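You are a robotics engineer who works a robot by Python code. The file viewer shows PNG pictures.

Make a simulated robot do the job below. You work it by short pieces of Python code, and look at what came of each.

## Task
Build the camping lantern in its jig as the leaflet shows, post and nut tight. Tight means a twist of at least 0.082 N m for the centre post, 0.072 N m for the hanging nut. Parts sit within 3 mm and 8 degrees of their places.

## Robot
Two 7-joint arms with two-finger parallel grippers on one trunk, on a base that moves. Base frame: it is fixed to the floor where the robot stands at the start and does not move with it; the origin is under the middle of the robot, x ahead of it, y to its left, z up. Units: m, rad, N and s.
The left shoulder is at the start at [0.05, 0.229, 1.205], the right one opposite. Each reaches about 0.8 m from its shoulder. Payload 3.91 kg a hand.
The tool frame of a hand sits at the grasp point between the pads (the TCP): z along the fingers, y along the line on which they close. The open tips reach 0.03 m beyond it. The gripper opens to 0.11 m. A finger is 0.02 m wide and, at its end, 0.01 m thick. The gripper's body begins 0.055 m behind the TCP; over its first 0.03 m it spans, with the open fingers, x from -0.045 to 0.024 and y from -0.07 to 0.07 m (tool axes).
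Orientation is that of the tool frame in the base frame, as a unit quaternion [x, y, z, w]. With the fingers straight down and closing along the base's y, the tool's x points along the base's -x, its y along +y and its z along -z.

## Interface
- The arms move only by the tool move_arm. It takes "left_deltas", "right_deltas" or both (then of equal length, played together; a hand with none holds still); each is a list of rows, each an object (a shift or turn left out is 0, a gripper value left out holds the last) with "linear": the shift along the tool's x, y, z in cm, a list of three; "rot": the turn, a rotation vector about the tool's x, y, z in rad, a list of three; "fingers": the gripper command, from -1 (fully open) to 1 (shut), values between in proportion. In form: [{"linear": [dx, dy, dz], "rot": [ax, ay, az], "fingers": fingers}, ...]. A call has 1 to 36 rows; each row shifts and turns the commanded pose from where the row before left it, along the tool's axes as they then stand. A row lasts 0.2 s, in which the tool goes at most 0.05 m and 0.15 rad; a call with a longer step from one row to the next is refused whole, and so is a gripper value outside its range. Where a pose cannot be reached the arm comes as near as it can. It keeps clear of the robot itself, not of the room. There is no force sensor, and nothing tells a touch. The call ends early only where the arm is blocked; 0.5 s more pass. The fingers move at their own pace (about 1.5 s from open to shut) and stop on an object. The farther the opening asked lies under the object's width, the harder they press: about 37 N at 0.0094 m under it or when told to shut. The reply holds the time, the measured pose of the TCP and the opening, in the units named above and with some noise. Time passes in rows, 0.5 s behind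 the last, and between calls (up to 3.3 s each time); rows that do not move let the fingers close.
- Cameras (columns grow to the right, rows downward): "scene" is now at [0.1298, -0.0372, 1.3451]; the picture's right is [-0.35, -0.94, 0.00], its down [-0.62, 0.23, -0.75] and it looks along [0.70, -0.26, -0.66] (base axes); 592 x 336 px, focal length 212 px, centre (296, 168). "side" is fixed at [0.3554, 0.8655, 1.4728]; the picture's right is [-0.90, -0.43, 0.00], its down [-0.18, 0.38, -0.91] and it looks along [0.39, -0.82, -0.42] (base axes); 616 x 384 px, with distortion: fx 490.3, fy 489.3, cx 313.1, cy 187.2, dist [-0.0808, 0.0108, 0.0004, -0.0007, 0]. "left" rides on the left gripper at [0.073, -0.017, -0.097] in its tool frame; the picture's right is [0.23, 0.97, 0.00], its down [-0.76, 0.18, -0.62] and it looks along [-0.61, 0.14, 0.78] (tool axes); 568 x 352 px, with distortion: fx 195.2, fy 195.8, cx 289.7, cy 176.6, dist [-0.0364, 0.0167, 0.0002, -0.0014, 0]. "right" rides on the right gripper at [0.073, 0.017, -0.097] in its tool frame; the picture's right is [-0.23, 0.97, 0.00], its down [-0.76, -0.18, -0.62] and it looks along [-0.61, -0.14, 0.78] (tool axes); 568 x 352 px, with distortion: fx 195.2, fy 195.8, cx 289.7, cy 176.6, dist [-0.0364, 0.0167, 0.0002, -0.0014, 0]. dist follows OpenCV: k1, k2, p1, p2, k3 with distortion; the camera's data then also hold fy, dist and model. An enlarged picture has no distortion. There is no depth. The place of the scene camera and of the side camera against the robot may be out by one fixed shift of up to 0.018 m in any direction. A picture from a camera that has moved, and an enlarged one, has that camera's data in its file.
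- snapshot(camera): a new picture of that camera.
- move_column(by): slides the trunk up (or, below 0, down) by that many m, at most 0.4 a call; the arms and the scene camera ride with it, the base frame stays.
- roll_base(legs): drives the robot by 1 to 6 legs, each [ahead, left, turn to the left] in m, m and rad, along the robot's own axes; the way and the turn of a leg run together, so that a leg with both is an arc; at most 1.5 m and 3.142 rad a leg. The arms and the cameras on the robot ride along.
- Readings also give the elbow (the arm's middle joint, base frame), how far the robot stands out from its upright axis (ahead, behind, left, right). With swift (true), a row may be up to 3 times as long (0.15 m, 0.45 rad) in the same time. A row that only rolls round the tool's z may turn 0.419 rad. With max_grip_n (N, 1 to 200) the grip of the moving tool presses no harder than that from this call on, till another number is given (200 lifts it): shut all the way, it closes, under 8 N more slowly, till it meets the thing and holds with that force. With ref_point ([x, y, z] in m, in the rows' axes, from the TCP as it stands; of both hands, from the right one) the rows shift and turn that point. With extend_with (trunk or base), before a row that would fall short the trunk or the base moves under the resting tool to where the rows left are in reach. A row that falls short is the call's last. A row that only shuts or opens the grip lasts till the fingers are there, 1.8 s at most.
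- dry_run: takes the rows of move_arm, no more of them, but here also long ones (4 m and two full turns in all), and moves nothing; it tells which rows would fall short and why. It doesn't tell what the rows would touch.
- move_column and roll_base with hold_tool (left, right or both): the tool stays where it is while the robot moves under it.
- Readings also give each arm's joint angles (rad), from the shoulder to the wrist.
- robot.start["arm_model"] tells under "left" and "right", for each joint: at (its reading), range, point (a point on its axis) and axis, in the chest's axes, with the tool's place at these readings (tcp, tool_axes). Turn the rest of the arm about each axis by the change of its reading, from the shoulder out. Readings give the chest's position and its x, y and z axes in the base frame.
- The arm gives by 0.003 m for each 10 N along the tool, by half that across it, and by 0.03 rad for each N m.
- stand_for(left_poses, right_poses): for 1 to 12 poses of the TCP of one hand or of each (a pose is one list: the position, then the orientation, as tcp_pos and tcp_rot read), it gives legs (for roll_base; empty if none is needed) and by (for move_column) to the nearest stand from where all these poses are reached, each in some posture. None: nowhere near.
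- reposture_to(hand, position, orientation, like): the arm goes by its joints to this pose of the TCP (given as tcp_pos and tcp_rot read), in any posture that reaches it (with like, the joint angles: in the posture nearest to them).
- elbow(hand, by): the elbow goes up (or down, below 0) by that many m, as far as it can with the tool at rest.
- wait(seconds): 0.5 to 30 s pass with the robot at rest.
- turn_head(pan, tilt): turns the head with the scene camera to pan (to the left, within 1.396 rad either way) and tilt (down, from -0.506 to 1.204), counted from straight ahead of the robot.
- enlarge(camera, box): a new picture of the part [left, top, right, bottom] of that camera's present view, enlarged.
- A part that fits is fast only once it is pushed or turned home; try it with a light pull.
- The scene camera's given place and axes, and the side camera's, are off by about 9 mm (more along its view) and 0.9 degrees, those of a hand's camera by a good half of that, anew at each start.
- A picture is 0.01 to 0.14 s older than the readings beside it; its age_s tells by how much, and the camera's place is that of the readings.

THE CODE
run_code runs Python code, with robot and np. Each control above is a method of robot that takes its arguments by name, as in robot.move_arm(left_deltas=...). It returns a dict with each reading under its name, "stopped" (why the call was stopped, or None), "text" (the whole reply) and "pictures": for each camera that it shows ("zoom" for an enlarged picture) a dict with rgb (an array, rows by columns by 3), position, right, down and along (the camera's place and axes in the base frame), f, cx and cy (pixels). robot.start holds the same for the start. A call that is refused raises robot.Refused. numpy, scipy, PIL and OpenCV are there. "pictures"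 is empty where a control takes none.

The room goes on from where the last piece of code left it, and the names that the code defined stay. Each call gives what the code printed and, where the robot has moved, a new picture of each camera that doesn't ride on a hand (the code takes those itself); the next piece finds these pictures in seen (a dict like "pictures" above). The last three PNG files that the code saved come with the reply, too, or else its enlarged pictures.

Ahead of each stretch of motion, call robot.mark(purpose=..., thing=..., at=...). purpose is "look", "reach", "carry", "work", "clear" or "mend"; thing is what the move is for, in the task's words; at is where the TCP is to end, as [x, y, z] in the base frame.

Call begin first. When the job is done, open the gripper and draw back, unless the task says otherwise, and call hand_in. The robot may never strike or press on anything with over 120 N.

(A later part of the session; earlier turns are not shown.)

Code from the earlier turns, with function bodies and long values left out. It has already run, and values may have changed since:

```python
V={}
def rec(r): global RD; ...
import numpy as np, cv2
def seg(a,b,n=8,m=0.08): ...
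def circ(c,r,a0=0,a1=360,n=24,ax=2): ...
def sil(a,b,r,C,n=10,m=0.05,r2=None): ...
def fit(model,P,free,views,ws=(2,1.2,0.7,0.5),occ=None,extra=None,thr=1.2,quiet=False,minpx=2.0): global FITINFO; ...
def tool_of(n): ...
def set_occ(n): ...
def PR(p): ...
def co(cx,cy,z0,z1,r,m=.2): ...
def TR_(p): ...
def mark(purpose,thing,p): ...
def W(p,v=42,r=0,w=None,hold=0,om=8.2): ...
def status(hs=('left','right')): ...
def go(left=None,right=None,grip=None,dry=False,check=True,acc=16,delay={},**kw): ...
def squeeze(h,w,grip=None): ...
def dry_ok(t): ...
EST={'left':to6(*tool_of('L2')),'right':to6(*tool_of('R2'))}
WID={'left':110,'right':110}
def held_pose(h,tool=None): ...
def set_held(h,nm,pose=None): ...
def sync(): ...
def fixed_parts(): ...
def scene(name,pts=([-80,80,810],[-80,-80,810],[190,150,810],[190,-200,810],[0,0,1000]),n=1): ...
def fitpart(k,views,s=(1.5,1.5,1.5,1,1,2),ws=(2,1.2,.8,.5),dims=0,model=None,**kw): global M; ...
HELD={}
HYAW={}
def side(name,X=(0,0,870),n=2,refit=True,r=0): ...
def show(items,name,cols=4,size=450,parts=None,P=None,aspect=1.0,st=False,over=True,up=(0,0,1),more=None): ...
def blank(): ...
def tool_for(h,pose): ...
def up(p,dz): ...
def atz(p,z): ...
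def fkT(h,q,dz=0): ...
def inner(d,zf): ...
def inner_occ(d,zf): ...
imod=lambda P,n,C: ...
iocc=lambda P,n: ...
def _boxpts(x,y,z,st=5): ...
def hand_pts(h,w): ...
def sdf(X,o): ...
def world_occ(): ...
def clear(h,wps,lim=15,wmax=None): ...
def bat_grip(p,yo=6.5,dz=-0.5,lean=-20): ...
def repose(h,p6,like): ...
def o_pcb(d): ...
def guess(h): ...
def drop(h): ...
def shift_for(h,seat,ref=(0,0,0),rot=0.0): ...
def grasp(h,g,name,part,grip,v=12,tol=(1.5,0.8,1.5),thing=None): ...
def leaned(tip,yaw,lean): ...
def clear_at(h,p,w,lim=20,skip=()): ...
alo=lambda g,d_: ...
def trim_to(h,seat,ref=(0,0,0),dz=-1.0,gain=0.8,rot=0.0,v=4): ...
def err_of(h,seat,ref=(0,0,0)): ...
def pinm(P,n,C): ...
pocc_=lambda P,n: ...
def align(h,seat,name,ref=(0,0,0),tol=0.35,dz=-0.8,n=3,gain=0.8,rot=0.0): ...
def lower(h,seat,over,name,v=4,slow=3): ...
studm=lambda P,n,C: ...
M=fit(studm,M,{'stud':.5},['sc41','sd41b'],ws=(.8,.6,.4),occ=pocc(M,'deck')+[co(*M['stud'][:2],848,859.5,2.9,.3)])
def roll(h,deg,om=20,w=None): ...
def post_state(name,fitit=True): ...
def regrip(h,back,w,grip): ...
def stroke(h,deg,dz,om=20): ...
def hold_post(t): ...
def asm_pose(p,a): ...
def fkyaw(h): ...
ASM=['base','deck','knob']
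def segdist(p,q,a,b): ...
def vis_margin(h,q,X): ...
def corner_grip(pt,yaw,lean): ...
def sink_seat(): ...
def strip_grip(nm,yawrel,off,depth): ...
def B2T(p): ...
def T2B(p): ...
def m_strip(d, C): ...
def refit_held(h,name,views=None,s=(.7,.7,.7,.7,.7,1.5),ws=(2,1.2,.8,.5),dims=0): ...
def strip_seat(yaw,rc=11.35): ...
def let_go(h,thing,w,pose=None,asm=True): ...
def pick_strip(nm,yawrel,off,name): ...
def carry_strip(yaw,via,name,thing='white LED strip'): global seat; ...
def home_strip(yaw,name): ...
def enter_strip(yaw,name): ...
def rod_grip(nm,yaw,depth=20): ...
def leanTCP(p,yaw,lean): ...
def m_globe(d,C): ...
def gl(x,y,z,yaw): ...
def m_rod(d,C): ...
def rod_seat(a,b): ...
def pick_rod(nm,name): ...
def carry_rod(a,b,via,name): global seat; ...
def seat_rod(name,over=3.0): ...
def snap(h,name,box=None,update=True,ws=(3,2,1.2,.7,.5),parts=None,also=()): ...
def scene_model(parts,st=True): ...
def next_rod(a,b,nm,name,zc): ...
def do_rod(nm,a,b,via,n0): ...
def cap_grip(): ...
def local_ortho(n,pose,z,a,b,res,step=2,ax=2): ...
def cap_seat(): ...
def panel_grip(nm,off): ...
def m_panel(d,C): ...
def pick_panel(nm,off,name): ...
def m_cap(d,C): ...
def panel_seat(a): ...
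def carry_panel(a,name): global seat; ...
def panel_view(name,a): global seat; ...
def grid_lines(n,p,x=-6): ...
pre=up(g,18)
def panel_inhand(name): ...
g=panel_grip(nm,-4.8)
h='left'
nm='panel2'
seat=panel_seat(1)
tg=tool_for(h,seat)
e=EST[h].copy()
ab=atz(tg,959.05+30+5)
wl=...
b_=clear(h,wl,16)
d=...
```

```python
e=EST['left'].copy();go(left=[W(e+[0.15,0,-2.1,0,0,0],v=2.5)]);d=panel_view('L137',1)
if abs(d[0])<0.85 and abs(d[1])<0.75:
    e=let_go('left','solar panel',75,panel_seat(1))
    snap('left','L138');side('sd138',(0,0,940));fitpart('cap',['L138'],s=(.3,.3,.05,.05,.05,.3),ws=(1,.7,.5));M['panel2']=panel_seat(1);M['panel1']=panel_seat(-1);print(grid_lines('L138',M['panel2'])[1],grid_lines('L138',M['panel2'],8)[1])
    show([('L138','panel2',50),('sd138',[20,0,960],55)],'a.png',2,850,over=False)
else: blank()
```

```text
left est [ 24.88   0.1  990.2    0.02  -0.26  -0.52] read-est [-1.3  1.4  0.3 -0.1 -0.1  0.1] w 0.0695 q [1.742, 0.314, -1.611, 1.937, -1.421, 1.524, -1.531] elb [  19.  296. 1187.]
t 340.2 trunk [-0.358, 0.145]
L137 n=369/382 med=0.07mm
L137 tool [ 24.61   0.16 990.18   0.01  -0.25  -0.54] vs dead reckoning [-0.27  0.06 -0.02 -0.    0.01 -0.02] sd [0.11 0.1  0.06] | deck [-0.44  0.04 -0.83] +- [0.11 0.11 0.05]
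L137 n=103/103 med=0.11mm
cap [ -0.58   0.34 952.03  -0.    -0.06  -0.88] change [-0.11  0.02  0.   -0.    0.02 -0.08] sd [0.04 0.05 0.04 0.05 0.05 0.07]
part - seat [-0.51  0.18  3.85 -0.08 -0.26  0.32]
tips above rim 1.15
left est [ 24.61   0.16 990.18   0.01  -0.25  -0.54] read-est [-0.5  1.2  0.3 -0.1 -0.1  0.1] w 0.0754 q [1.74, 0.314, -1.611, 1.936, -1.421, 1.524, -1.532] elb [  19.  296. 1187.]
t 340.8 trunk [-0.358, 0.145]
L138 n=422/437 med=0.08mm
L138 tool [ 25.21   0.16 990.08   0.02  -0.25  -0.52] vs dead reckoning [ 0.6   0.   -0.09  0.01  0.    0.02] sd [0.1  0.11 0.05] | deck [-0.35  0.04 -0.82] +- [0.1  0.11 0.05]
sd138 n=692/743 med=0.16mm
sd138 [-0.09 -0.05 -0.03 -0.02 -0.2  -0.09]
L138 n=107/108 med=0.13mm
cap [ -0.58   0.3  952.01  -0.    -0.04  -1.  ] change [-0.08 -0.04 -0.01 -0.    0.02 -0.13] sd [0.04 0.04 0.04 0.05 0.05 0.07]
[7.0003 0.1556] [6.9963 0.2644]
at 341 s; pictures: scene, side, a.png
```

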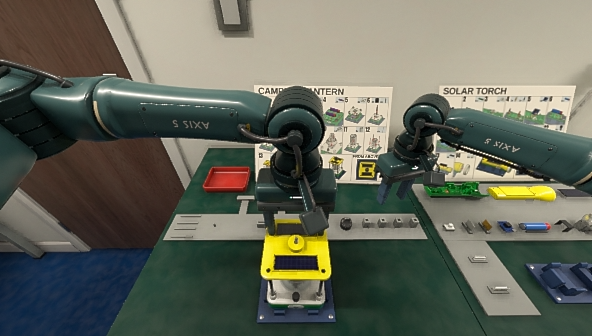

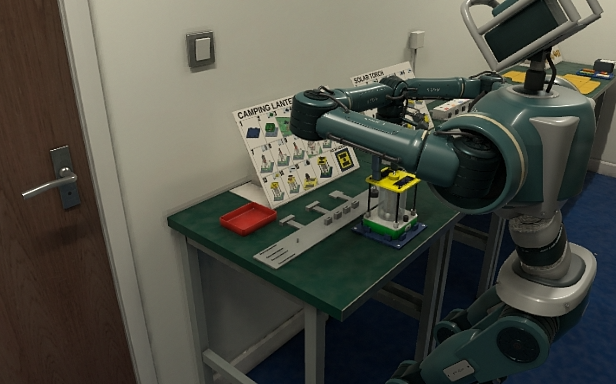

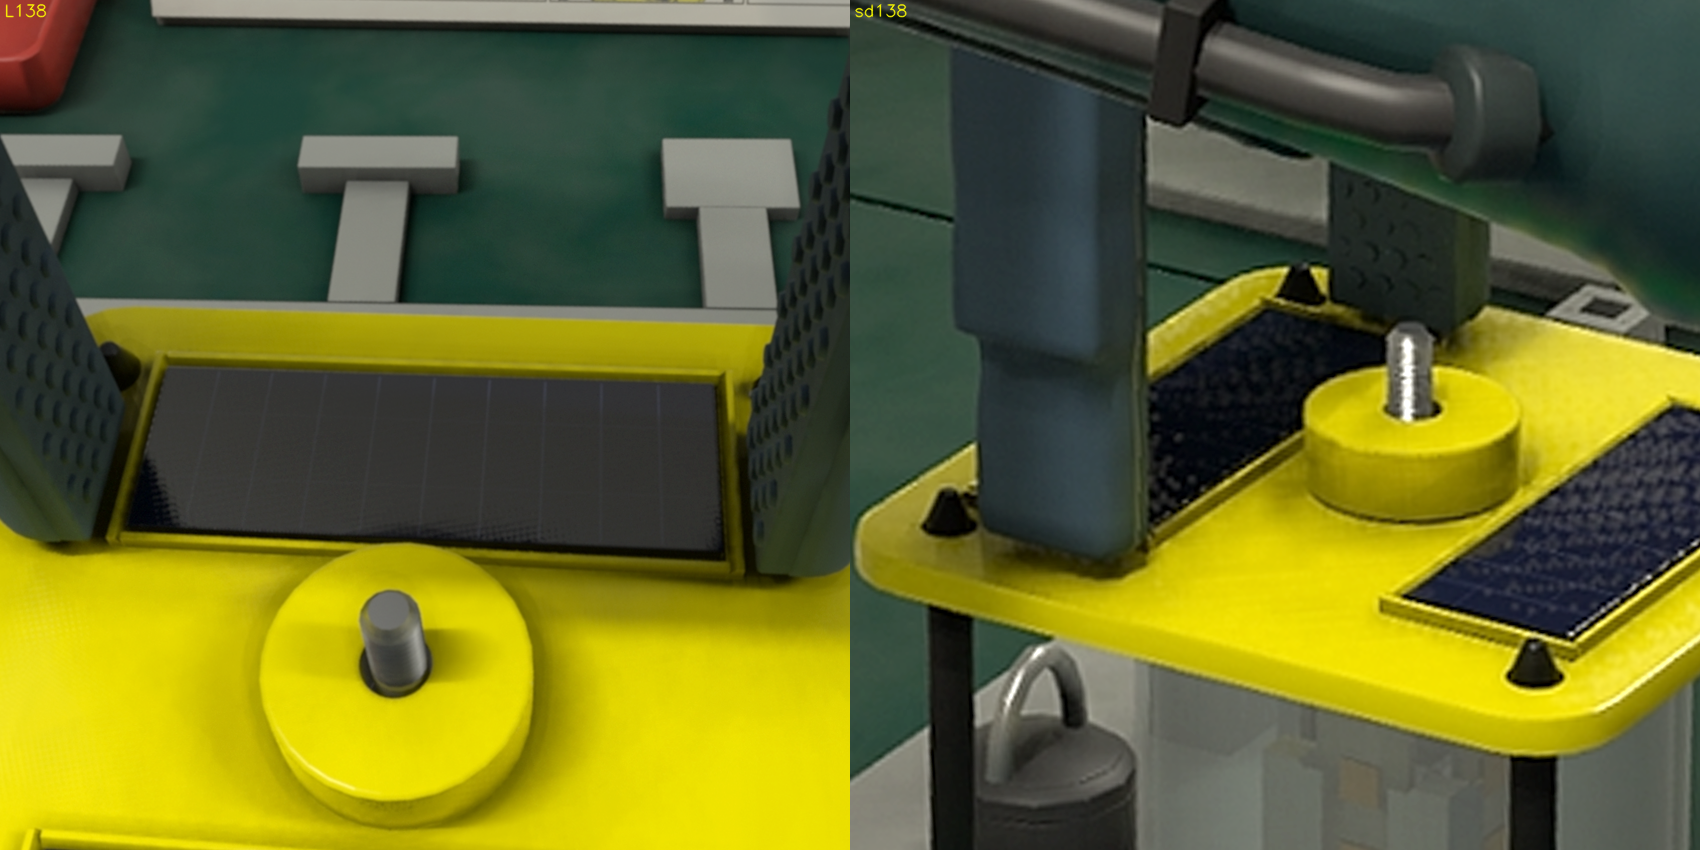

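```python
e=EST['left'].copy();wl=[W(up(e,34),v=16,r=16),W(np.r_[130,290,1030,0,0,0])]
b_=clear('left',wl,16)
if min([v[0] for v in b_.values()]+[99])>2.5:
    mark('clear','solar panel',wl[-1]['p']);go(left=wl)
    snap('right','R139')
    def nut_grip(): p=M['nut'];return np.r_[p[0],p[1],p[2]+4.5+30,0,0,p[5]+15]
    g=nut_grip();pre=up(g,38)
    wps=[W(up(pre,30)+[2,-10,0,0,0,0],r=25),W(pre,v=18)]
    b_=clear('right',wps,16)
    if min([v[0] for v in b_.values()]+[99])>2.5:
        mark('reach','hanging nut',g);go(right=wps);snap('right','R140');side('sd140',(70,-60,880));scene('sc140')
        fitpart('nut',['R140','R105','R93'],s=(.5,.5,.1,.05,.05,3),ws=(1.2,.8,.5),dims=[.2,.3]);print(M['d_nut'])
        show([('R140','nut',32),('R105','nut',32),('sc140',[0,0,950],80)],'a.png',3,600)
```

```text
left 12 rows; clearances (mm,row): {'cap': (12.7, 1), 'rod2': (13.1, 1), 'rod4': (12.9, 1), 'panel2': (10.8, 1)}
left est [ 130.  290. 1030.    0.    0.    0.] read-est [-1.8  1.9 -1.  -0.3 -0.3 -0.1] w 0.0754 q [1.749, 1.031, -1.567, 1.768, -1.449, 1.7, -2.393] elb [-104.  480. 1175.]
t 343.8 trunk [-0.358, 0.145]
R139 n=174/182 med=0.09mm
R139 tool [ 148.61 -228.58  936.08   -0.28   -0.27   16.02] vs dead reckoning [-1.39 -0.58  1.08 -0.28 -0.27 -0.01] sd [0.11 0.13 0.1 ] | deck [-0.35  0.04 -0.82] +- [0.5 0.5 0.3]
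right 6 rows; clearances (mm,row): {'nut': (11.9, 6)}
right est [ 140.17 -133.01  882.71    0.      0.     16.02] read-est [ 0.4  1.9 -0.8  0.2  0.3  0.1] w 0.044 q [1.36, 0.583, -1.513, 1.665, -1.747, 1.527, -2.347] elb [ -16. -388. 1088.]
t 345.5 trunk [-0.358, 0.145]
R140 n=190/192 med=0.08mm
R140 tool [ 140.99 -132.97  882.9     0.15    0.23   16.04] vs dead reckoning [0.82 0.05 0.19 0.15 0.23 0.01] sd [0.07 0.06 0.09] | deck [-0.35  0.04 -0.82] +- [0.5 0.5 0.3]
sd140 n=602/866 med=0.17mm
sd140 [ 0.02 -0.08 -0.    0.07 -0.12 -0.11]
sc140 n=779/798 med=0.15mm
sc140 {'cam_sc140': array([-0.2882, -0.3077,  0.0516, -0.3402,  0.2358,  1.502 ])}
R140 n=70/73 med=0.08mm  R105 n=67/74 med=0.09mm  R93 n=66/73 med=0.10mm
nut [ 139.93 -133.    810.27   -0.     -0.      0.19] change [-0.24  0.01  0.06 -0.   -0.   -0.83] sd [0.04 0.04 0.09 0.05 0.05 0.41]
[15.3118 16.5937]
at 345 s; pictures: scene, side, a.png
```

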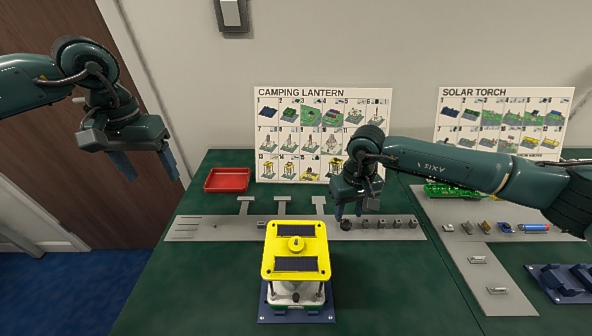

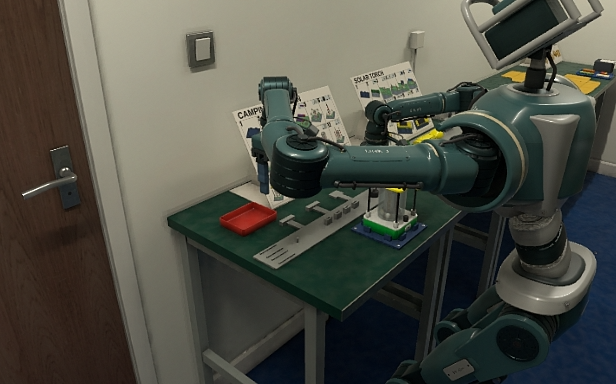

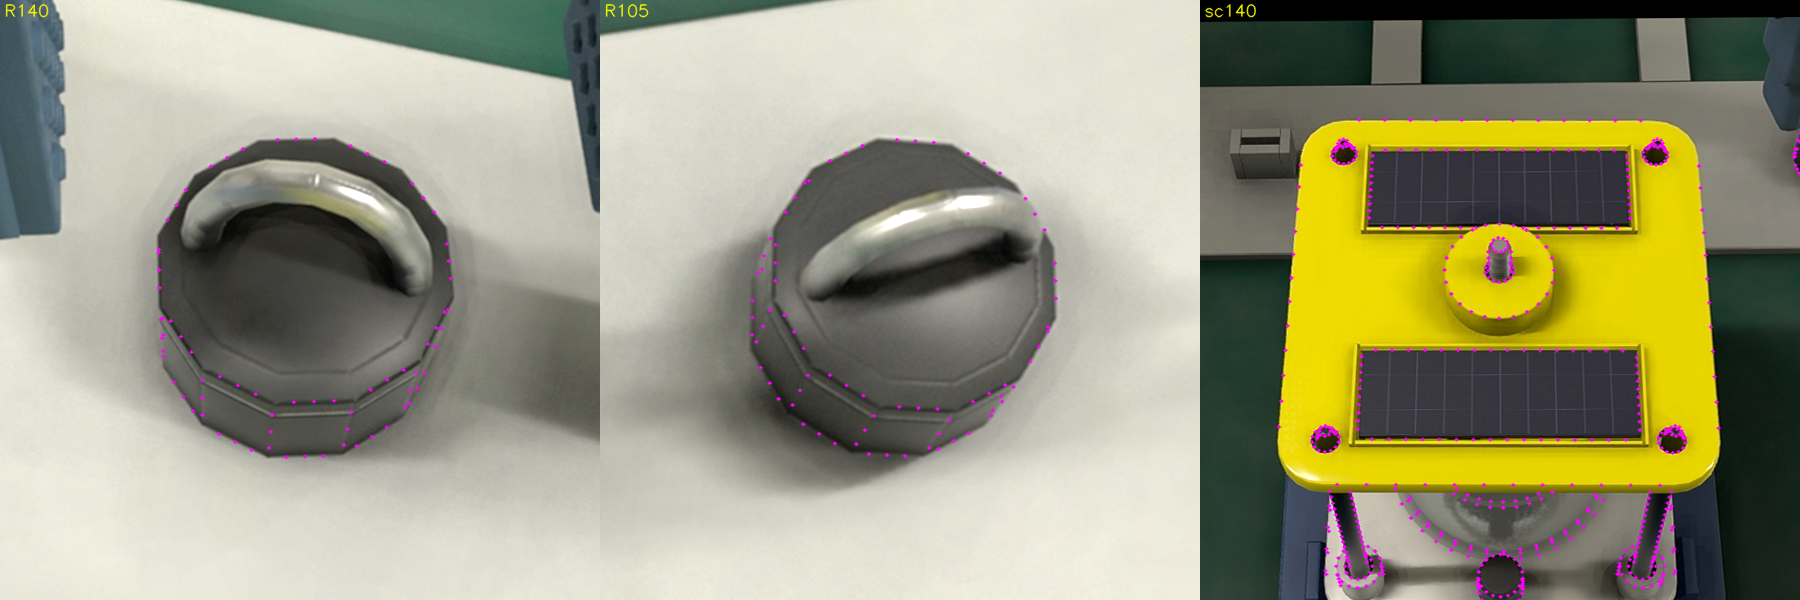

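```python
g=nut_grip();g[:3]-=TR_(g)@[0,-0.1,0]
grasp('right',g,'R141','nut',15,v=12,tol=(0.55,1.0,1.5))
HELD['right'][2][1]=0;snap('right','R141g');refit_held('right','R141g',s=(.5,.5,.1,.2,.2,1.5),ws=(1.2,.8,.5))
show([('R141','nut',30),('R141g','nut',30)],'a.png',2,600)
```

```text
right est [ 139.9  -132.9   844.77    0.      0.     15.19] read-est [ 0.1  0.3 -0.1 -0.3 -0.2 -0.1] w 0.044 q [1.3, 0.571, -1.55, 1.637, -1.812, 1.464, -2.33] elb [ -20. -382. 1071.]
t 346.6 trunk [-0.358, 0.145]
R141 n=150/152 med=0.10mm
R141 tool [ 140.25 -133.37  844.51   -0.09   -0.16   15.29] vs dead reckoning [ 0.35 -0.47 -0.26 -0.09 -0.16  0.1 ] sd [0.07 0.05 0.1 ] | deck [-0.35  0.04 -0.82] +- [0.5 0.5 0.3]
tip error in tool axes [-0.26 -0.59  0.26]
right width 0.0301 t 347.7
in hand nut origin in tool [ 0.29  0.52 34.24] tilt of its axis in tool (deg) [-0.13 -0.13] yaw-rel -15.10
R141g n=77/77 med=0.06mm
R141g tool [ 140.25 -133.1   844.24   -0.07   -0.24   15.33] vs dead reckoning [-0.    0.27 -0.27  0.02 -0.08  0.04] sd [0.08 0.31 0.21] | deck [-0.35  0.04 -0.82] +- [0.5 0.5 0.3]
R141g n=53/57 med=0.05mm
nut [ 140.51 -133.14  810.02    0.03   -0.05    0.09] change [ 0.4   0.08  0.02  0.01  0.03 -0.15] sd [0.09 0.08 0.1  0.19 0.18 0.58]
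in hand nut origin in tool [-0.12 -0.02 34.22] tilt of its axis in tool (deg) [-0.16 -0.15] yaw-rel -15.24
at 348 s; pictures: scene, side, a.png
```

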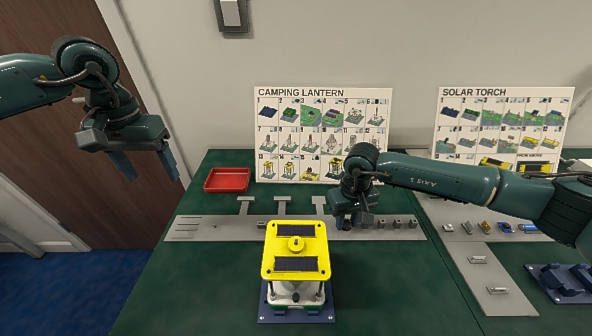

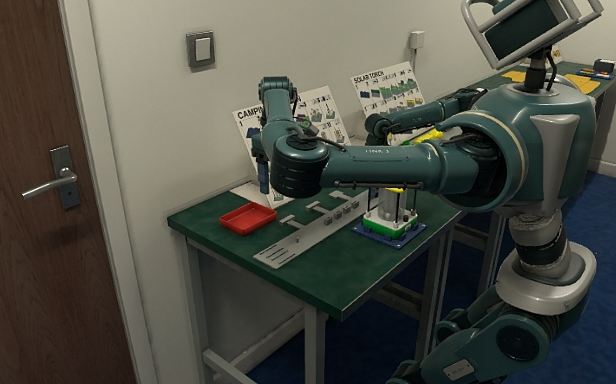

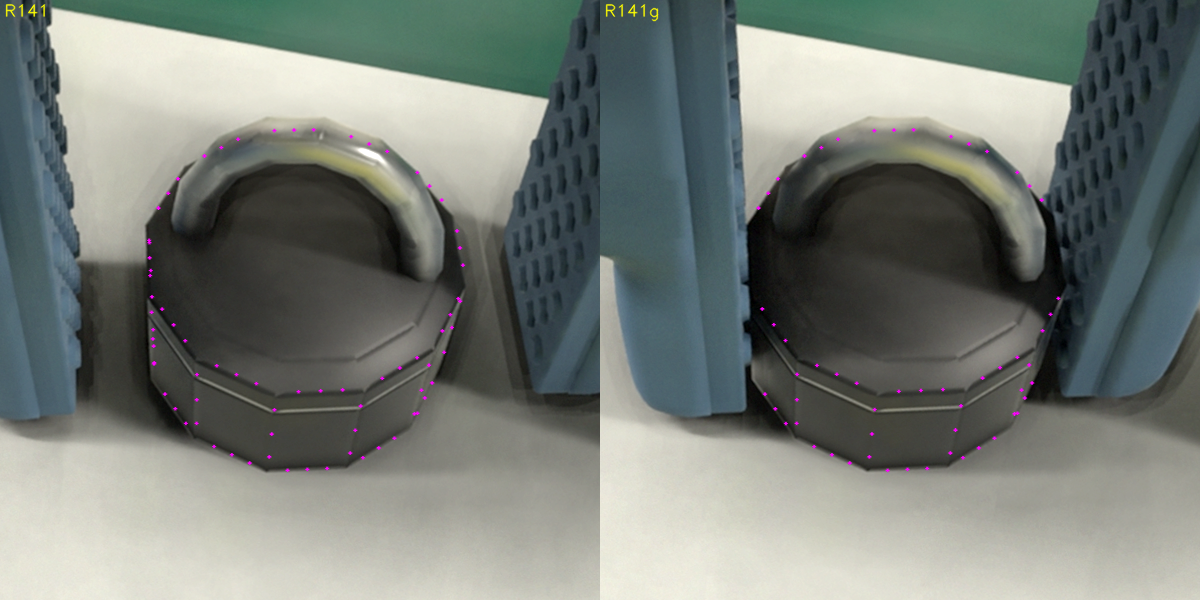

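```python
def m_nut(d,C):
    r,h,rt,hs=d;A=np.radians(np.arange(0,361,30));U=np.stack([np.cos(A),np.sin(A),0*A],1);z=np.array([0,0,1.])
    return [seg(U[i]*q+z*k,U[i+1]*q+z*k,4,.2) for i in range(12) for q,k in((r,0.1),(rt,h))]+[seg(u*r,u*r+z*hs,5,.15) for u in U[:12]]
def o_nut(d): return [co(0,0,0,d[1],min(d[0],d[2])*.966,.15)]
M['d_nut']=np.array([15.6,16.6,15.4,13.5]);held_=HELD.pop('right');M['nut']=np.array([139.93,-133,810.2,0,0,0.2])
fitpart('nut',['R140','R141','R105','R93','R109','sd93','sd105'],s=(.5,.5,.03,.02,.02,2),ws=(1,.7,.5),dims=[.4,.5,.4,0]);print(M['d_nut'],FITINFO['sd']['d_nut']);NUT0=M['nut'].copy()
EST['right']=V['R141']['tool'].copy();set_held('right','nut')
v_=V['R141g'];v_['R'],v_['C']=V['R141']['R'].copy(),V['R141']['C'].copy();set_occ('R141g')
refit_held('right','R141g',s=(.5,.7,.08,.1,.1,1.5),ws=(1,.7,.5))
show([('R141','nut',22),('R141g','nut',22)],'a.png',2,700)
```

```text
R140 n=103/108 med=0.07mm  R141 n=102/107 med=0.12mm  R105 n=96/104 med=0.10mm  R93 n=91/103 med=0.11mm  R109 n=95/108 med=0.09mm  sd93 n=62/78 med=0.19mm  sd105 n=61/78 med=0.21mm
nut [ 139.95 -132.99  810.22   -0.      0.      0.11] change [ 0.02  0.01  0.02 -0.    0.   -0.09] sd [0.02 0.02 0.03 0.02 0.02 0.25]
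[15.349  16.6482 15.308  13.5   ] [0.0252 0.0598 0.0229]
in hand nut origin in tool [ 0.27  0.52 34.29] tilt of its axis in tool (deg) [-0.13 -0.13] yaw-rel -15.18
R141g n=73/80 med=0.06mm
nut [ 140.48 -133.38  810.24    0.      0.     -0.04] change [ 0.52 -0.39  0.01  0.    0.   -0.15] sd [0.07 0.06 0.08 0.1  0.1  0.52]
in hand nut origin in tool [-0.13  0.01 34.28] tilt of its axis in tool (deg) [-0.13 -0.13] yaw-rel -15.33
at 348 s; pictures: a.png
```

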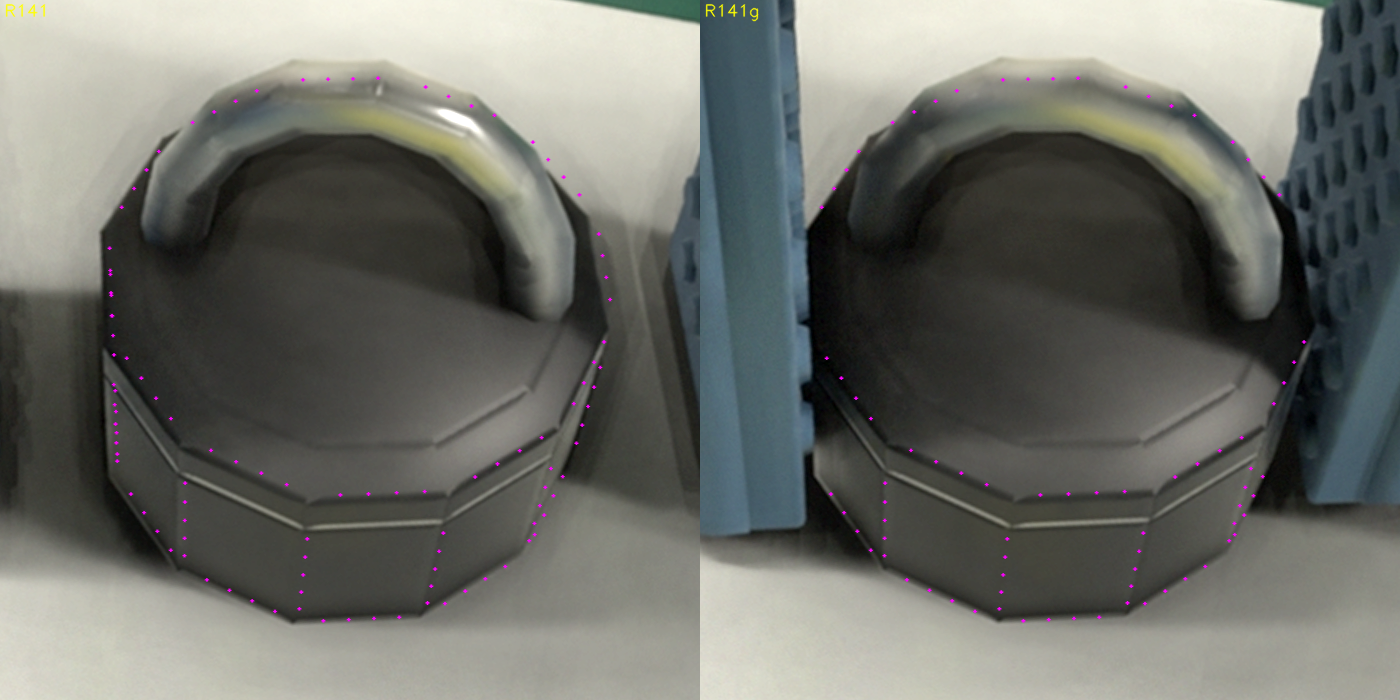

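```python
HELD['right'][2][:2]=[-0.05,0];sync()
# where the thread's tip stands against the rod tips and the cap (pictures already taken)
def tipm(P,n,C): p=P['tip'];return [circ((p[0],p[1],978.5),P['tr'][0],n=16)]+sil((p[0],p[1],968),(p[0],p[1],976.5),P['tr'][1],C,10)
for vs in(['L138','sd138'],['L137'],['L136'],['L133','sd133'],['sc140']):
    Q=fit(tipm,{'tip':M['post'][:2],'tr':[2.2,3.0]},{'tip':[.5,.5],'tr':[.1,.1]},vs,ws=(1,.7,.5),quiet=True);print(vs,Q['tip'].round(2),Q['tr'].round(2))
print('post',M['post'][:2].round(2),'deck',M['deck'][:2].round(2),'cap',M['cap'][:2].round(2))
def nut_seat(): return np.r_[M['post'][:2],967.0,0,0,held_pose('right')[5]]
seat=nut_seat();seat[5]=78+HYAW['right'];tg=tool_for('right',seat);e=EST['right'].copy();ab=up(tg,17)
wps=[W(up(e,25),v=14,r=10),W(np.r_[e[0]-12,e[1]+10,ab[2]+14,0,0,40],r=70),W(ab+[5,-5,12,0,0,0],r=10,v=30),W(ab,v=10)]
b_=clear('right',wps,16);print(ab);go(right=wps,dry=True)
```

```text
['L138', 'sd138'] [-0.05  0.21] [2.13 2.96]
['L137'] [0.03 0.19] [2.13 2.99]
['L136'] [0.11 0.23] [2.14 2.99]
['L133', 'sd133'] [0.43 0.18] [2.17 2.89]
['sc140'] [-0.19  0.15] [2.14 2.98]
post [-0.09  0.25] deck [-0.35  0.04] cap [-0.58  0.3 ]
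right 14 rows; clearances (mm,row): {'tray': (14.2, 1), 'held-table': (15.7, 1), 'held-tray': (10.1, 1), 'held-post': (14.0, 14)}
[  -0.1963    0.138  1018.2757    0.1026   -0.1588   78.    ]
DRY 14 rows: every row is in reach
at 348 s; pictures: scene, side
```

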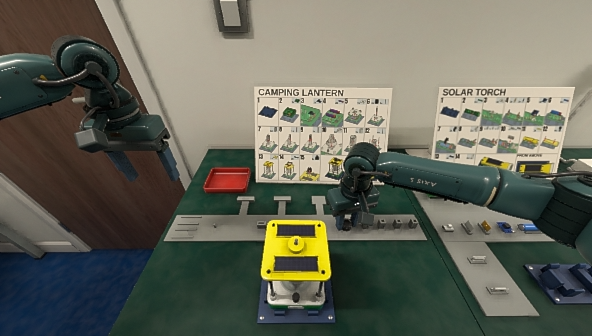

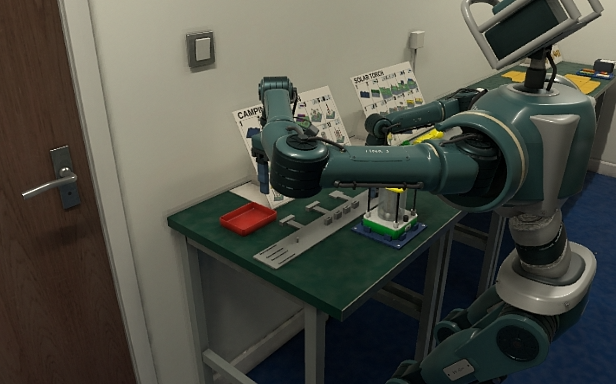

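```python
for w_ in wps[2:]: w_['p'][3:5]=0
mark('carry','hanging nut',tg)
if go(right=wps):
    snap('right','R142');fitpart('cap',['R142'],s=(.3,.3,.05,.05,.05,.3),ws=(1,.7,.5));scene('sc142')
    refit_held('right','R142',s=(.2,.2,.08,.1,.1,1),ws=(1,.7,.5));seat=nut_seat();err_of('right',seat)
    show([('R142',[0,0,970],70),('sc142',[0,0,980],40)],'a.png',2,800)
```

```text
right est [  -0.2     0.14 1018.28    0.      0.     78.  ] read-est [ 1.3  1.6  0.3 -0.   0.3 -0.3] w 0.0301 q [1.599, 0.257, -1.389, 1.962, -1.468, 1.735, -2.786] elb [  21. -292. 1158.]
t 350.9 trunk [-0.358, 0.145]
R142 n=406/420 med=0.12mm
R142 tool [   1.18    1.44 1019.3    -0.1     0.2    77.66] vs dead reckoning [ 1.38  1.3   1.02 -0.1   0.2  -0.34] sd [0.11 0.1  0.08] | deck [-0.32 -0.1  -0.87] +- [0.1  0.09 0.04]
R142 n=93/94 med=0.11mm
cap [ -0.52  -0.06 952.02   0.01  -0.04  -0.93] change [ 0.02 -0.23  0.    0.01  0.01  0.13] sd [0.05 0.05 0.05 0.05 0.05 0.06]
sc142 n=564/578 med=0.15mm
sc142 {'cam_sc142': array([ 0.4784, -0.2529, -0.1876, -0.0543, -0.3408,  2.1061])}
R142 n=67/80 med=0.05mm
nut [  1.09   1.45 985.02  -0.21   0.37  62.65] change [ 0.02  0.03  0.   -0.01  0.01  0.32] sd [0.06 0.06 0.08 0.1  0.1  0.61]
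in hand nut origin in tool [-0.08 -0.02 34.27] tilt of its axis in tool (deg) [-0.15 -0.14] yaw-rel -15.01
part - seat [ 1.15  1.35 18.02 -0.21  0.37  0.  ]
at 351 s; pictures: scene, side, a.png
```

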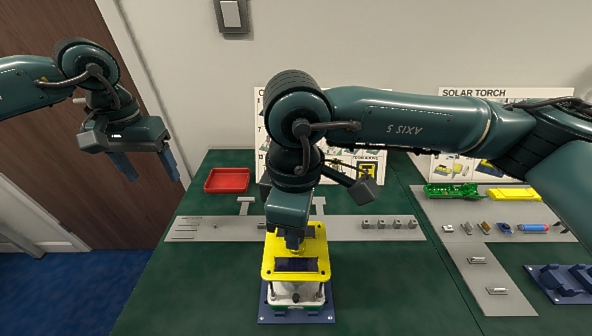

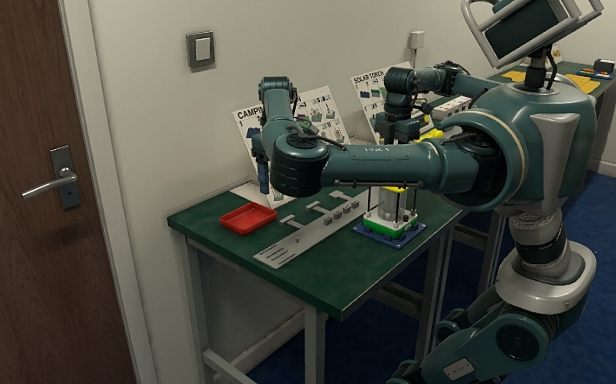

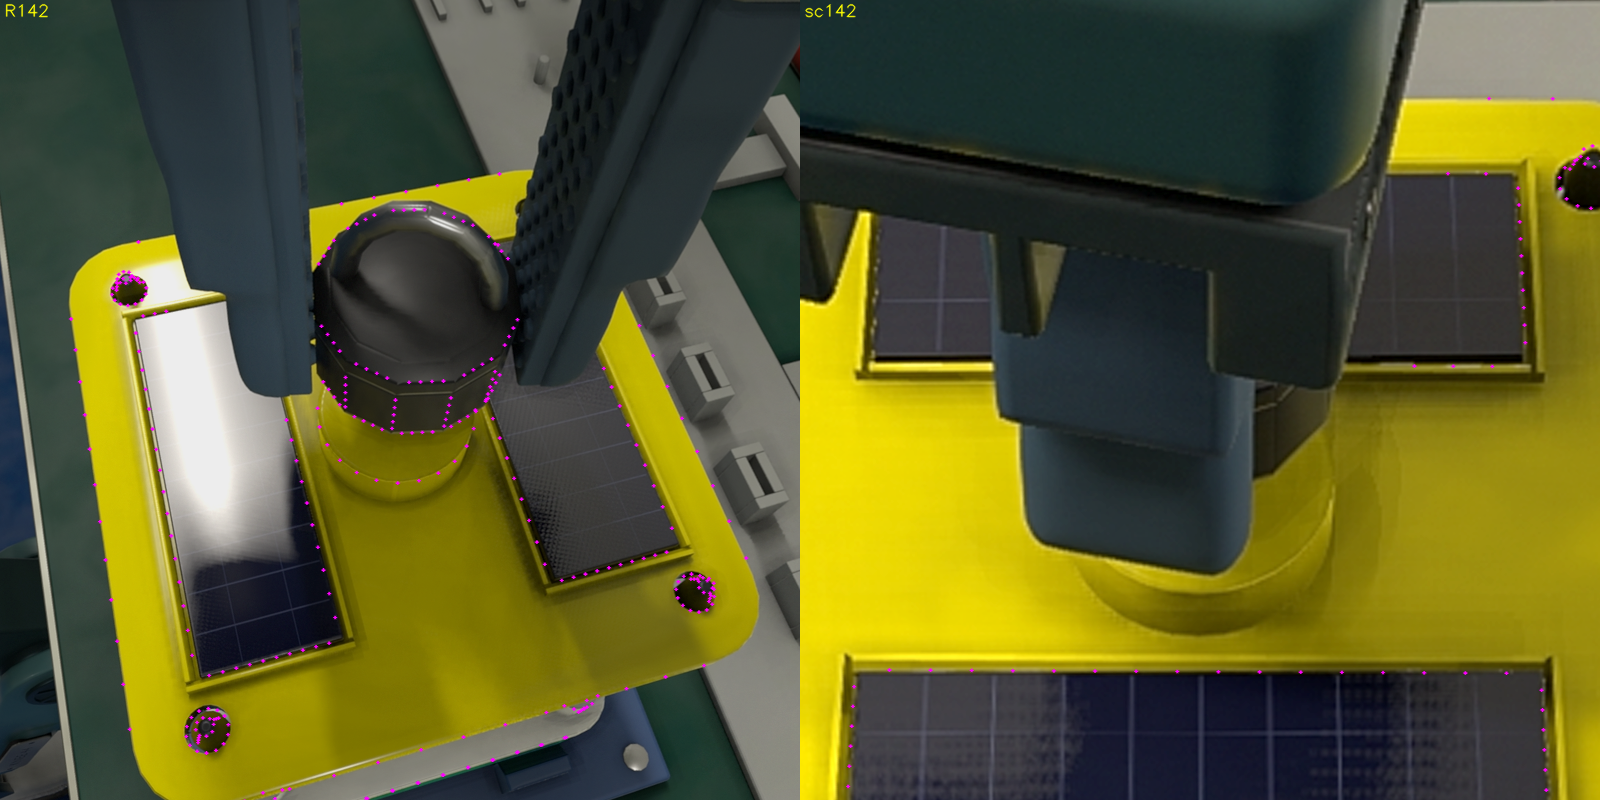

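```python
t=trim_to('right',seat,(0,0,0),dz=-4,gain=0.65)
go(right=[W(t,v=3)]);snap('right','R143');seat=nut_seat();d=err_of('right',seat)
if np.hypot(d[0],d[1])>0.8:
    go(right=[W(trim_to('right',seat,(0,0,0),dz=-0.8,gain=0.55),v=3)]);snap('right','R143b');seat=nut_seat();d=err_of('right',seat)
blank()
```

```text
right est [   0.43    0.56 1015.3    -0.1     0.2    77.66] read-est [-0.7  0.1 -0.3  0.1  0.1  0.1] w 0.0301 q [1.59, 0.26, -1.396, 1.969, -1.477, 1.728, -2.784] elb [  25. -294. 1154.]
t 351.6 trunk [-0.358, 0.145]
R143 n=414/423 med=0.11mm
R143 tool [   0.18    0.73 1014.81   -0.09    0.2    77.65] vs dead reckoning [-0.26  0.17 -0.48  0.   -0.   -0.01] sd [0.11 0.1  0.08] | deck [-0.33 -0.09 -0.84] +- [0.1  0.08 0.04]
part - seat [ 0.16  0.63 13.54 -0.21  0.37  0.  ]
at 352 s; pictures: scene, side, a.png
```

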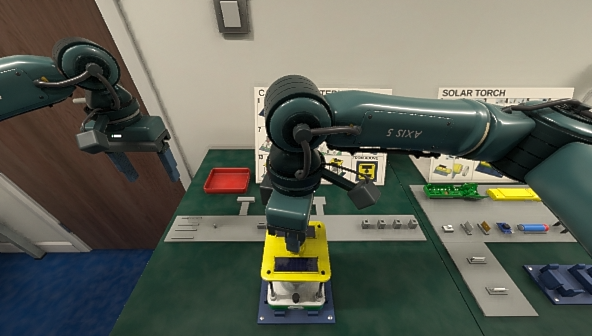

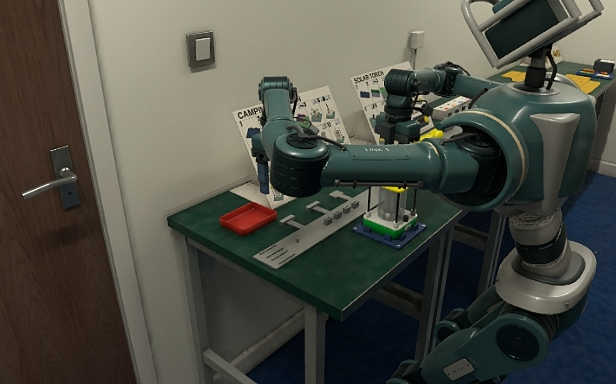

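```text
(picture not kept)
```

```python
def nut_state(name,update=False):
    h='right';cmd=EST[h].copy();snap(h,name,update=False);t=V[name]['tool']
    M['nut']=held_pose(h,tool_of(name));p0=M['nut'].copy();fitpart('nut',[name],s=(.5,.4,.6,.1,.1,3),ws=(1.2,.8,.5),quiet=True);p=M['nut']
    print('NUT gap by hand %.2f, by fit %.2f | off axis'%(p0[2]-967,p[2]-967),(p[:2]-M['post'][:2]).round(2),'| tool off axis',(t[:2]+(TR_(t)@[0,0,25])[:2]-M['post'][:2]).round(2),'| pressed %.2f'%(t[2]-cmd[2]),'| yaw in hand %.1f'%(p[5]-p0[5]),'| w',RD['right_width'],'q7',RD['right_joint angles'][6],'yaw %.2f cmd %.2f'%(t[5],cmd[5]))
    return p.copy(),t
e=EST['right'].copy();t=e+[-0.1,-0.5,-1.5,0,0,0]
go(right=[W(t,v=2,r=0.5),W(up(t,-4.8),v=2.5)]);p,t_=nut_state('R144');blank()
```

```text
right est [   0.08    0.23 1008.51   -0.09    0.2    77.65] read-est [-0.3  1.   1.   0.1  0.1  0.1] w 0.0301 q [1.581, 0.265, -1.407, 1.976, -1.491, 1.721, -2.784] elb [  24. -295. 1154.]
t 352.5 trunk [-0.358, 0.145]
R144 n=419/430 med=0.10mm
R144 tool [   0.32   -0.56 1009.09   -0.1     0.23   77.63] vs dead reckoning [ 0.24 -0.79  0.58 -0.01  0.03 -0.01] sd [0.1  0.09 0.08] | deck [-0.3  -0.13 -0.87] +- [0.09 0.08 0.04]
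nut [  0.24  -0.54 974.83  -0.22   0.39  62.71] change [ 0.02 -0.    0.01 -0.01  0.    0.09] sd [0.09 0.14 0.26 0.1  0.1  0.72]
NUT gap by hand 7.82, by fit 7.83 | off axis [ 0.28 -0.63] | tool off axis [ 0.26 -0.68] | pressed 0.58 | yaw in hand 0.1 | w 0.0301 q7 -2.784 yaw 77.63 cmd 77.65
at 353 s; pictures: scene, side, a.png
```

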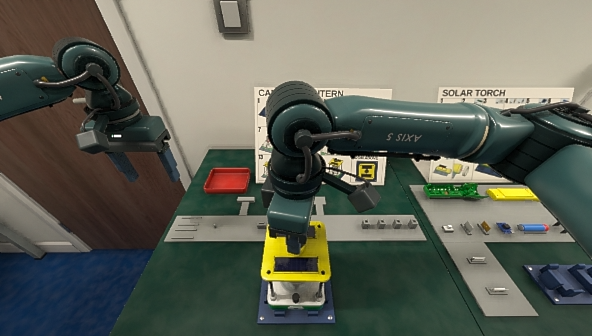

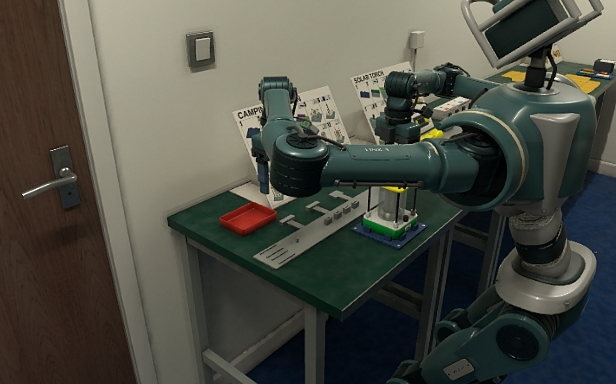

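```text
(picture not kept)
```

```python
e=EST['right'].copy()
go(right=[W(e+[-0.1,0.35,-5.6,0,0,0],v=2.2)]);p,t_=nut_state('R145')
show([('R145',[0,0,972],30)],'a.png',1,600)
```

```text
right est [  -0.02    0.58 1002.91   -0.09    0.2    77.65] read-est [-0.7 -0.5  0.9 -0.1 -0.  -0. ] w 0.0301 q [1.573, 0.265, -1.415, 1.981, -1.504, 1.714, -2.782] elb [  25. -295. 1150.]
t 353.6 trunk [-0.358, 0.145]
R145 n=418/424 med=0.10mm
R145 tool [   0.07   -0.2  1003.83   -0.12    0.05   77.63] vs dead reckoning [ 0.09 -0.78  0.92 -0.02 -0.15 -0.01] sd [0.1  0.09 0.07] | deck [-0.34 -0.22 -0.82] +- [0.09 0.08 0.04]
nut [ -0.    -0.23 969.5   -0.24   0.22  62.8 ] change [-0.08 -0.04 -0.06 -0.01 -0.    0.17] sd [0.09 0.14 0.26 0.1  0.1  0.68]
NUT gap by hand 2.56, by fit 2.50 | off axis [ 0.07 -0.22] | tool off axis [ 0.12 -0.24] | pressed 0.92 | yaw in hand 0.2 | w 0.0301 q7 -2.782 yaw 77.63 cmd 77.65
at 354 s; pictures: scene, side, a.png
```

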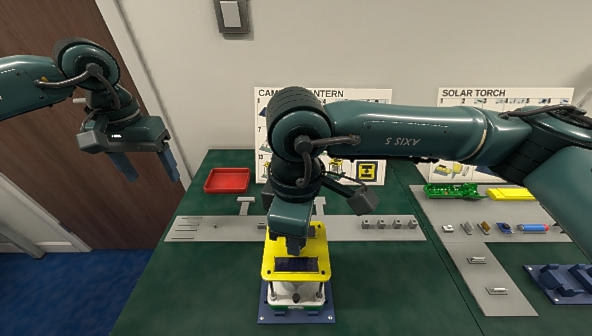

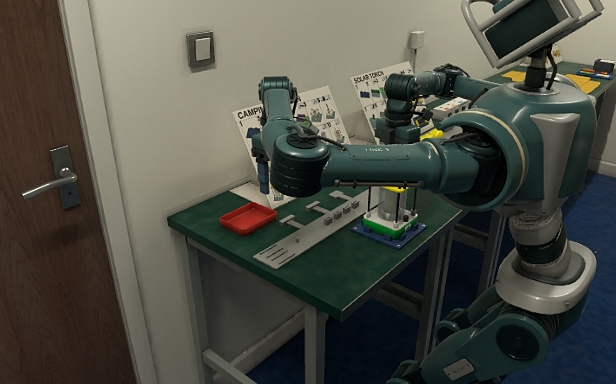

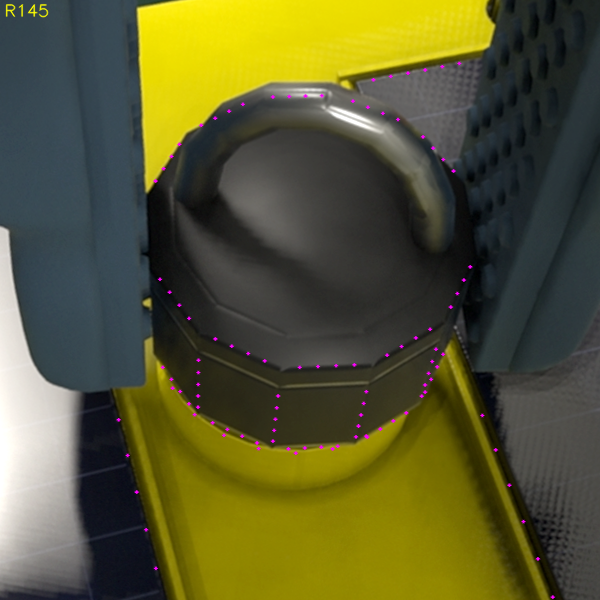

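```python
def roll_rows(deg,om,fing):
    n=max(1,int(np.ceil(abs(deg)/om))+1);w_=np.ones(n)
    if n>3: w_[0]=w_[-1]=0.5
    return [{'rot':[0,0,float(np.radians(deg)*x/w_.sum())],'fingers':fing} for x in w_]
def turn(deg,pre=(0,0,0),om=20,grip=None,w=None,hold=0):
    """deg>0 = clockwise; pre = shift in T made first"""
    h='right';f=float(np.clip(1-(WID[h] if w is None else w)/55,-1,1));rows=[]
    if np.any(pre): rows.append({'linear':[float(x) for x in TR_(EST[h]).T@np.array(pre,float)/10],'fingers':f})
    rows+=roll_rows(deg,om,f)+[{'fingers':f}]*hold
    t=robot.dry_run(right_deltas=rows)['text']
    if not dry_ok(t): print('DRY',t);return False
    r=rec(robot.move_arm(right_deltas=rows,**({} if grip is None else {'max_grip_n':grip})))
    EST[h][:3]+=pre;EST[h][5]-=deg
    if w is not None: WID[h]=w
    if r.get('stopped') or 'short' in r['text']: print(r['text'])
    status([h]);return True
mark('work','hanging nut',atz(EST['right'],1001.3))
turn(300,pre=(0,0.1,-1.3));p,t_=nut_state('R146');show([('R146',[0,0,965],65)],'a.png',1,700)
```

```text
right est [  -0.02    0.68 1001.61   -0.09    0.2  -222.35] read-est [ 0.  -0.7  2.3  0.1 -0.3  0.1] w 0.0301 q [1.744, 0.278, -1.574, 1.984, -1.401, 1.545, 2.438] elb [  21. -298. 1198.]
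t 357.4 trunk [-0.358, 0.145]
R146 n=430/441 med=0.10mm
R146 tool [  -0.17   -0.37 1003.18    0.09   -0.16 -222.44] vs dead reckoning [-0.15 -1.05  1.57  0.18 -0.36 -0.09] sd [0.15 0.09 0.07] | deck [-0.53 -0.21 -0.71] +- [0.14 0.09 0.04]
nut [  -0.04   -0.27  969.08   -0.09   -0.17 -238.1 ] change [ 0.09 -0.02  0.17  0.02  0.   -0.65] sd [0.11 0.14 0.29 0.1  0.1  0.69]
NUT gap by hand 1.91, by fit 2.08 | off axis [ 0.23 -0.28] | tool off axis [ 0.17 -0.34] | pressed 1.57 | yaw in hand -0.6 | w 0.0301 q7 2.438 yaw -222.44 cmd -222.35
at 357 s; pictures: scene, side, a.png
```

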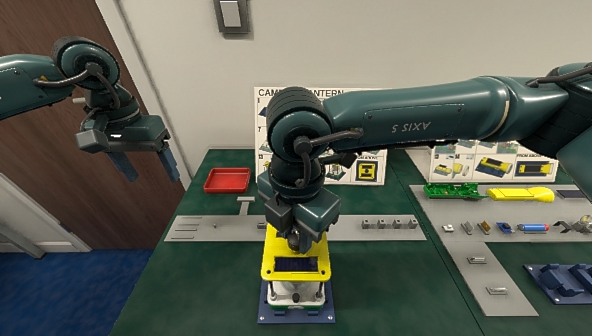

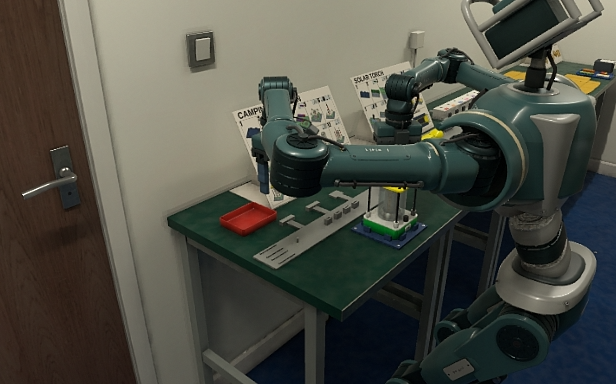

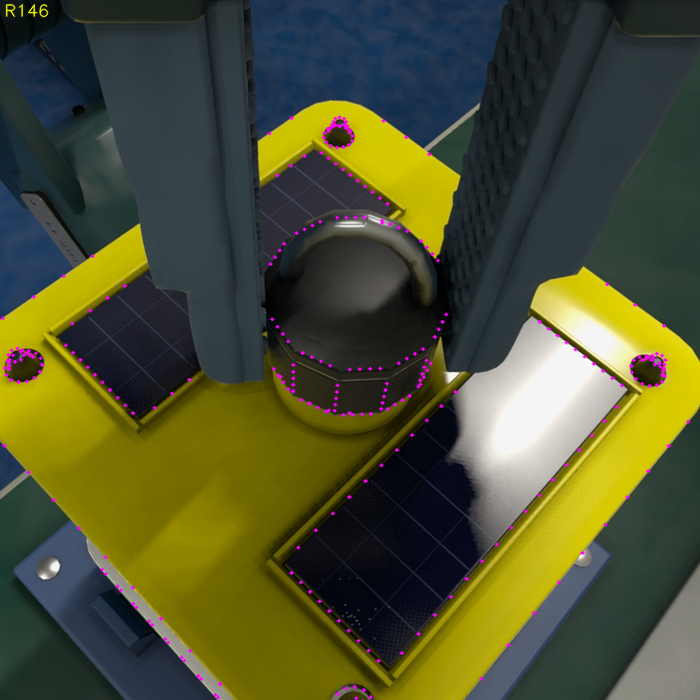

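```python
def regrip_nut(name,grip,back=300):
    h='right';p=M['nut'].copy();p[:2]=M['post'][:2];p[3:5]=0
    go(right=[W(EST[h],w=38)]);HELD.pop(h);M['nut']=p
    if 'nut' not in ASM: ASM.append('nut')
    turn(-back,om=23.5);snap(h,name,parts=[k for k in fixed_parts() if k!='nut'])
    fitpart('nut',[name],s=(.3,.3,.5,.1,.1,3),ws=(1.2,.8,.5),quiet=True);t=EST[h]
    off=t[:2]+(TR_(t)@[0,0,25])[:2]-M['post'][:2];mis=(M['nut'][5]+15-t[5]+15)%30-15
    print('free nut gap %.2f'%(M['nut'][2]-967),'tool off axis',off.round(2),'flat mismatch %.1f'%mis,'tips over nut foot %.1f'%(t[2]-30-M['nut'][2]))
    if np.hypot(*off)>0.9:
        q=t.copy();q[:2]-=0.55*off;go(right=[W(q,v=2)]);snap(h,name+'b',parts=[k for k in fixed_parts() if k!='nut']);t=EST[h];print('tool off axis',(t[:2]+(TR_(t)@[0,0,25])[:2]-M['post'][:2]).round(2))
    if abs(mis)>8: blank();return False
    squeeze(h,0,grip=grip);set_held(h,'nut');return True
if regrip_nut('R147',8):
    turn(300,pre=(0,0,-0.8));p,t_=nut_state('R148');show([('R147',[0,0,972],30),('R148',[0,0,972],30)],'a.png',2,600)
```

```text
right est [  -0.02    0.68 1001.61   -0.09    0.2  -222.35] read-est [-0.4  0.3  0.5 -0.  -0.2  0.2] w 0.0379 q [1.742, 0.278, -1.578, 1.984, -1.403, 1.543, 2.435] elb [  18. -299. 1200.]
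t 357.9 trunk [-0.358, 0.145]
right est [  -0.02    0.68 1001.61   -0.09    0.2    77.65] read-est [-1.5 -0.7 -0.3  0.3  0.2  0.5] w 0.0379 q [1.559, 0.264, -1.398, 1.983, -1.508, 1.724, -2.787] elb [  21. -298. 1142.]
t 361.1 trunk [-0.358, 0.145]
R147 n=389/395 med=0.11mm
R147 tool [  -0.61    0.36 1001.68    0.24    0.19   78.06] vs dead reckoning [-0.59 -0.32  0.06  0.33 -0.01  0.41] sd [0.1  0.09 0.08] | deck [-0.45 -0.16 -0.74] +- [0.1  0.08 0.05]
nut [  -0.14   -0.1   968.82   -0.      0.01 -237.4 ] change [ 0.05 -0.15 -0.26 -0.    0.01  0.73] sd [0.06 0.12 0.23 0.1  0.1  0.61]
free nut gap 1.82 tool off axis [-0.5   0.42] flat mismatch -0.5 tips over nut foot 2.9
right width 0.0302 t 362.8
in hand nut origin in tool [ 0.47 -0.69 32.85] tilt of its axis in tool (deg) [-0.2   0.23] yaw-rel -315.46
right est [  -0.61    0.36 1000.88    0.24    0.19 -221.94] read-est [-1.1 -0.2 -0.1 -0.3 -0.3 -0.2] w 0.0302 q [1.758, 0.276, -1.578, 1.984, -1.389, 1.539, 2.438] elb [  19. -298. 1195.]
t 366.7 trunk [-0.358, 0.145]
R148 n=414/431 med=0.13mm
R148 tool [  -0.57   -0.08 1000.69    0.17   -0.08 -222.3 ] vs dead reckoning [ 0.04 -0.44 -0.19 -0.07 -0.27 -0.36] sd [0.18 0.1  0.07] | deck [-0.72 -0.06 -0.41] +- [0.16 0.1  0.04]
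nut [  -0.31    0.1   967.72    0.2    -0.38 -538.02] change [-0.59 -0.11 -0.12 -0.   -0.   -0.26] sd [0.11 0.13 0.27 0.1  0.1  0.66]
NUT gap by hand 0.84, by fit 0.72 | off axis [ 0.15 -0.05] | tool off axis [-0.08 -0.16] | pressed -0.19 | yaw in hand -0.3 | w 0.0302 q7 2.438 yaw -222.30 cmd -221.94
at 367 s; pictures: scene, side, a.png
```

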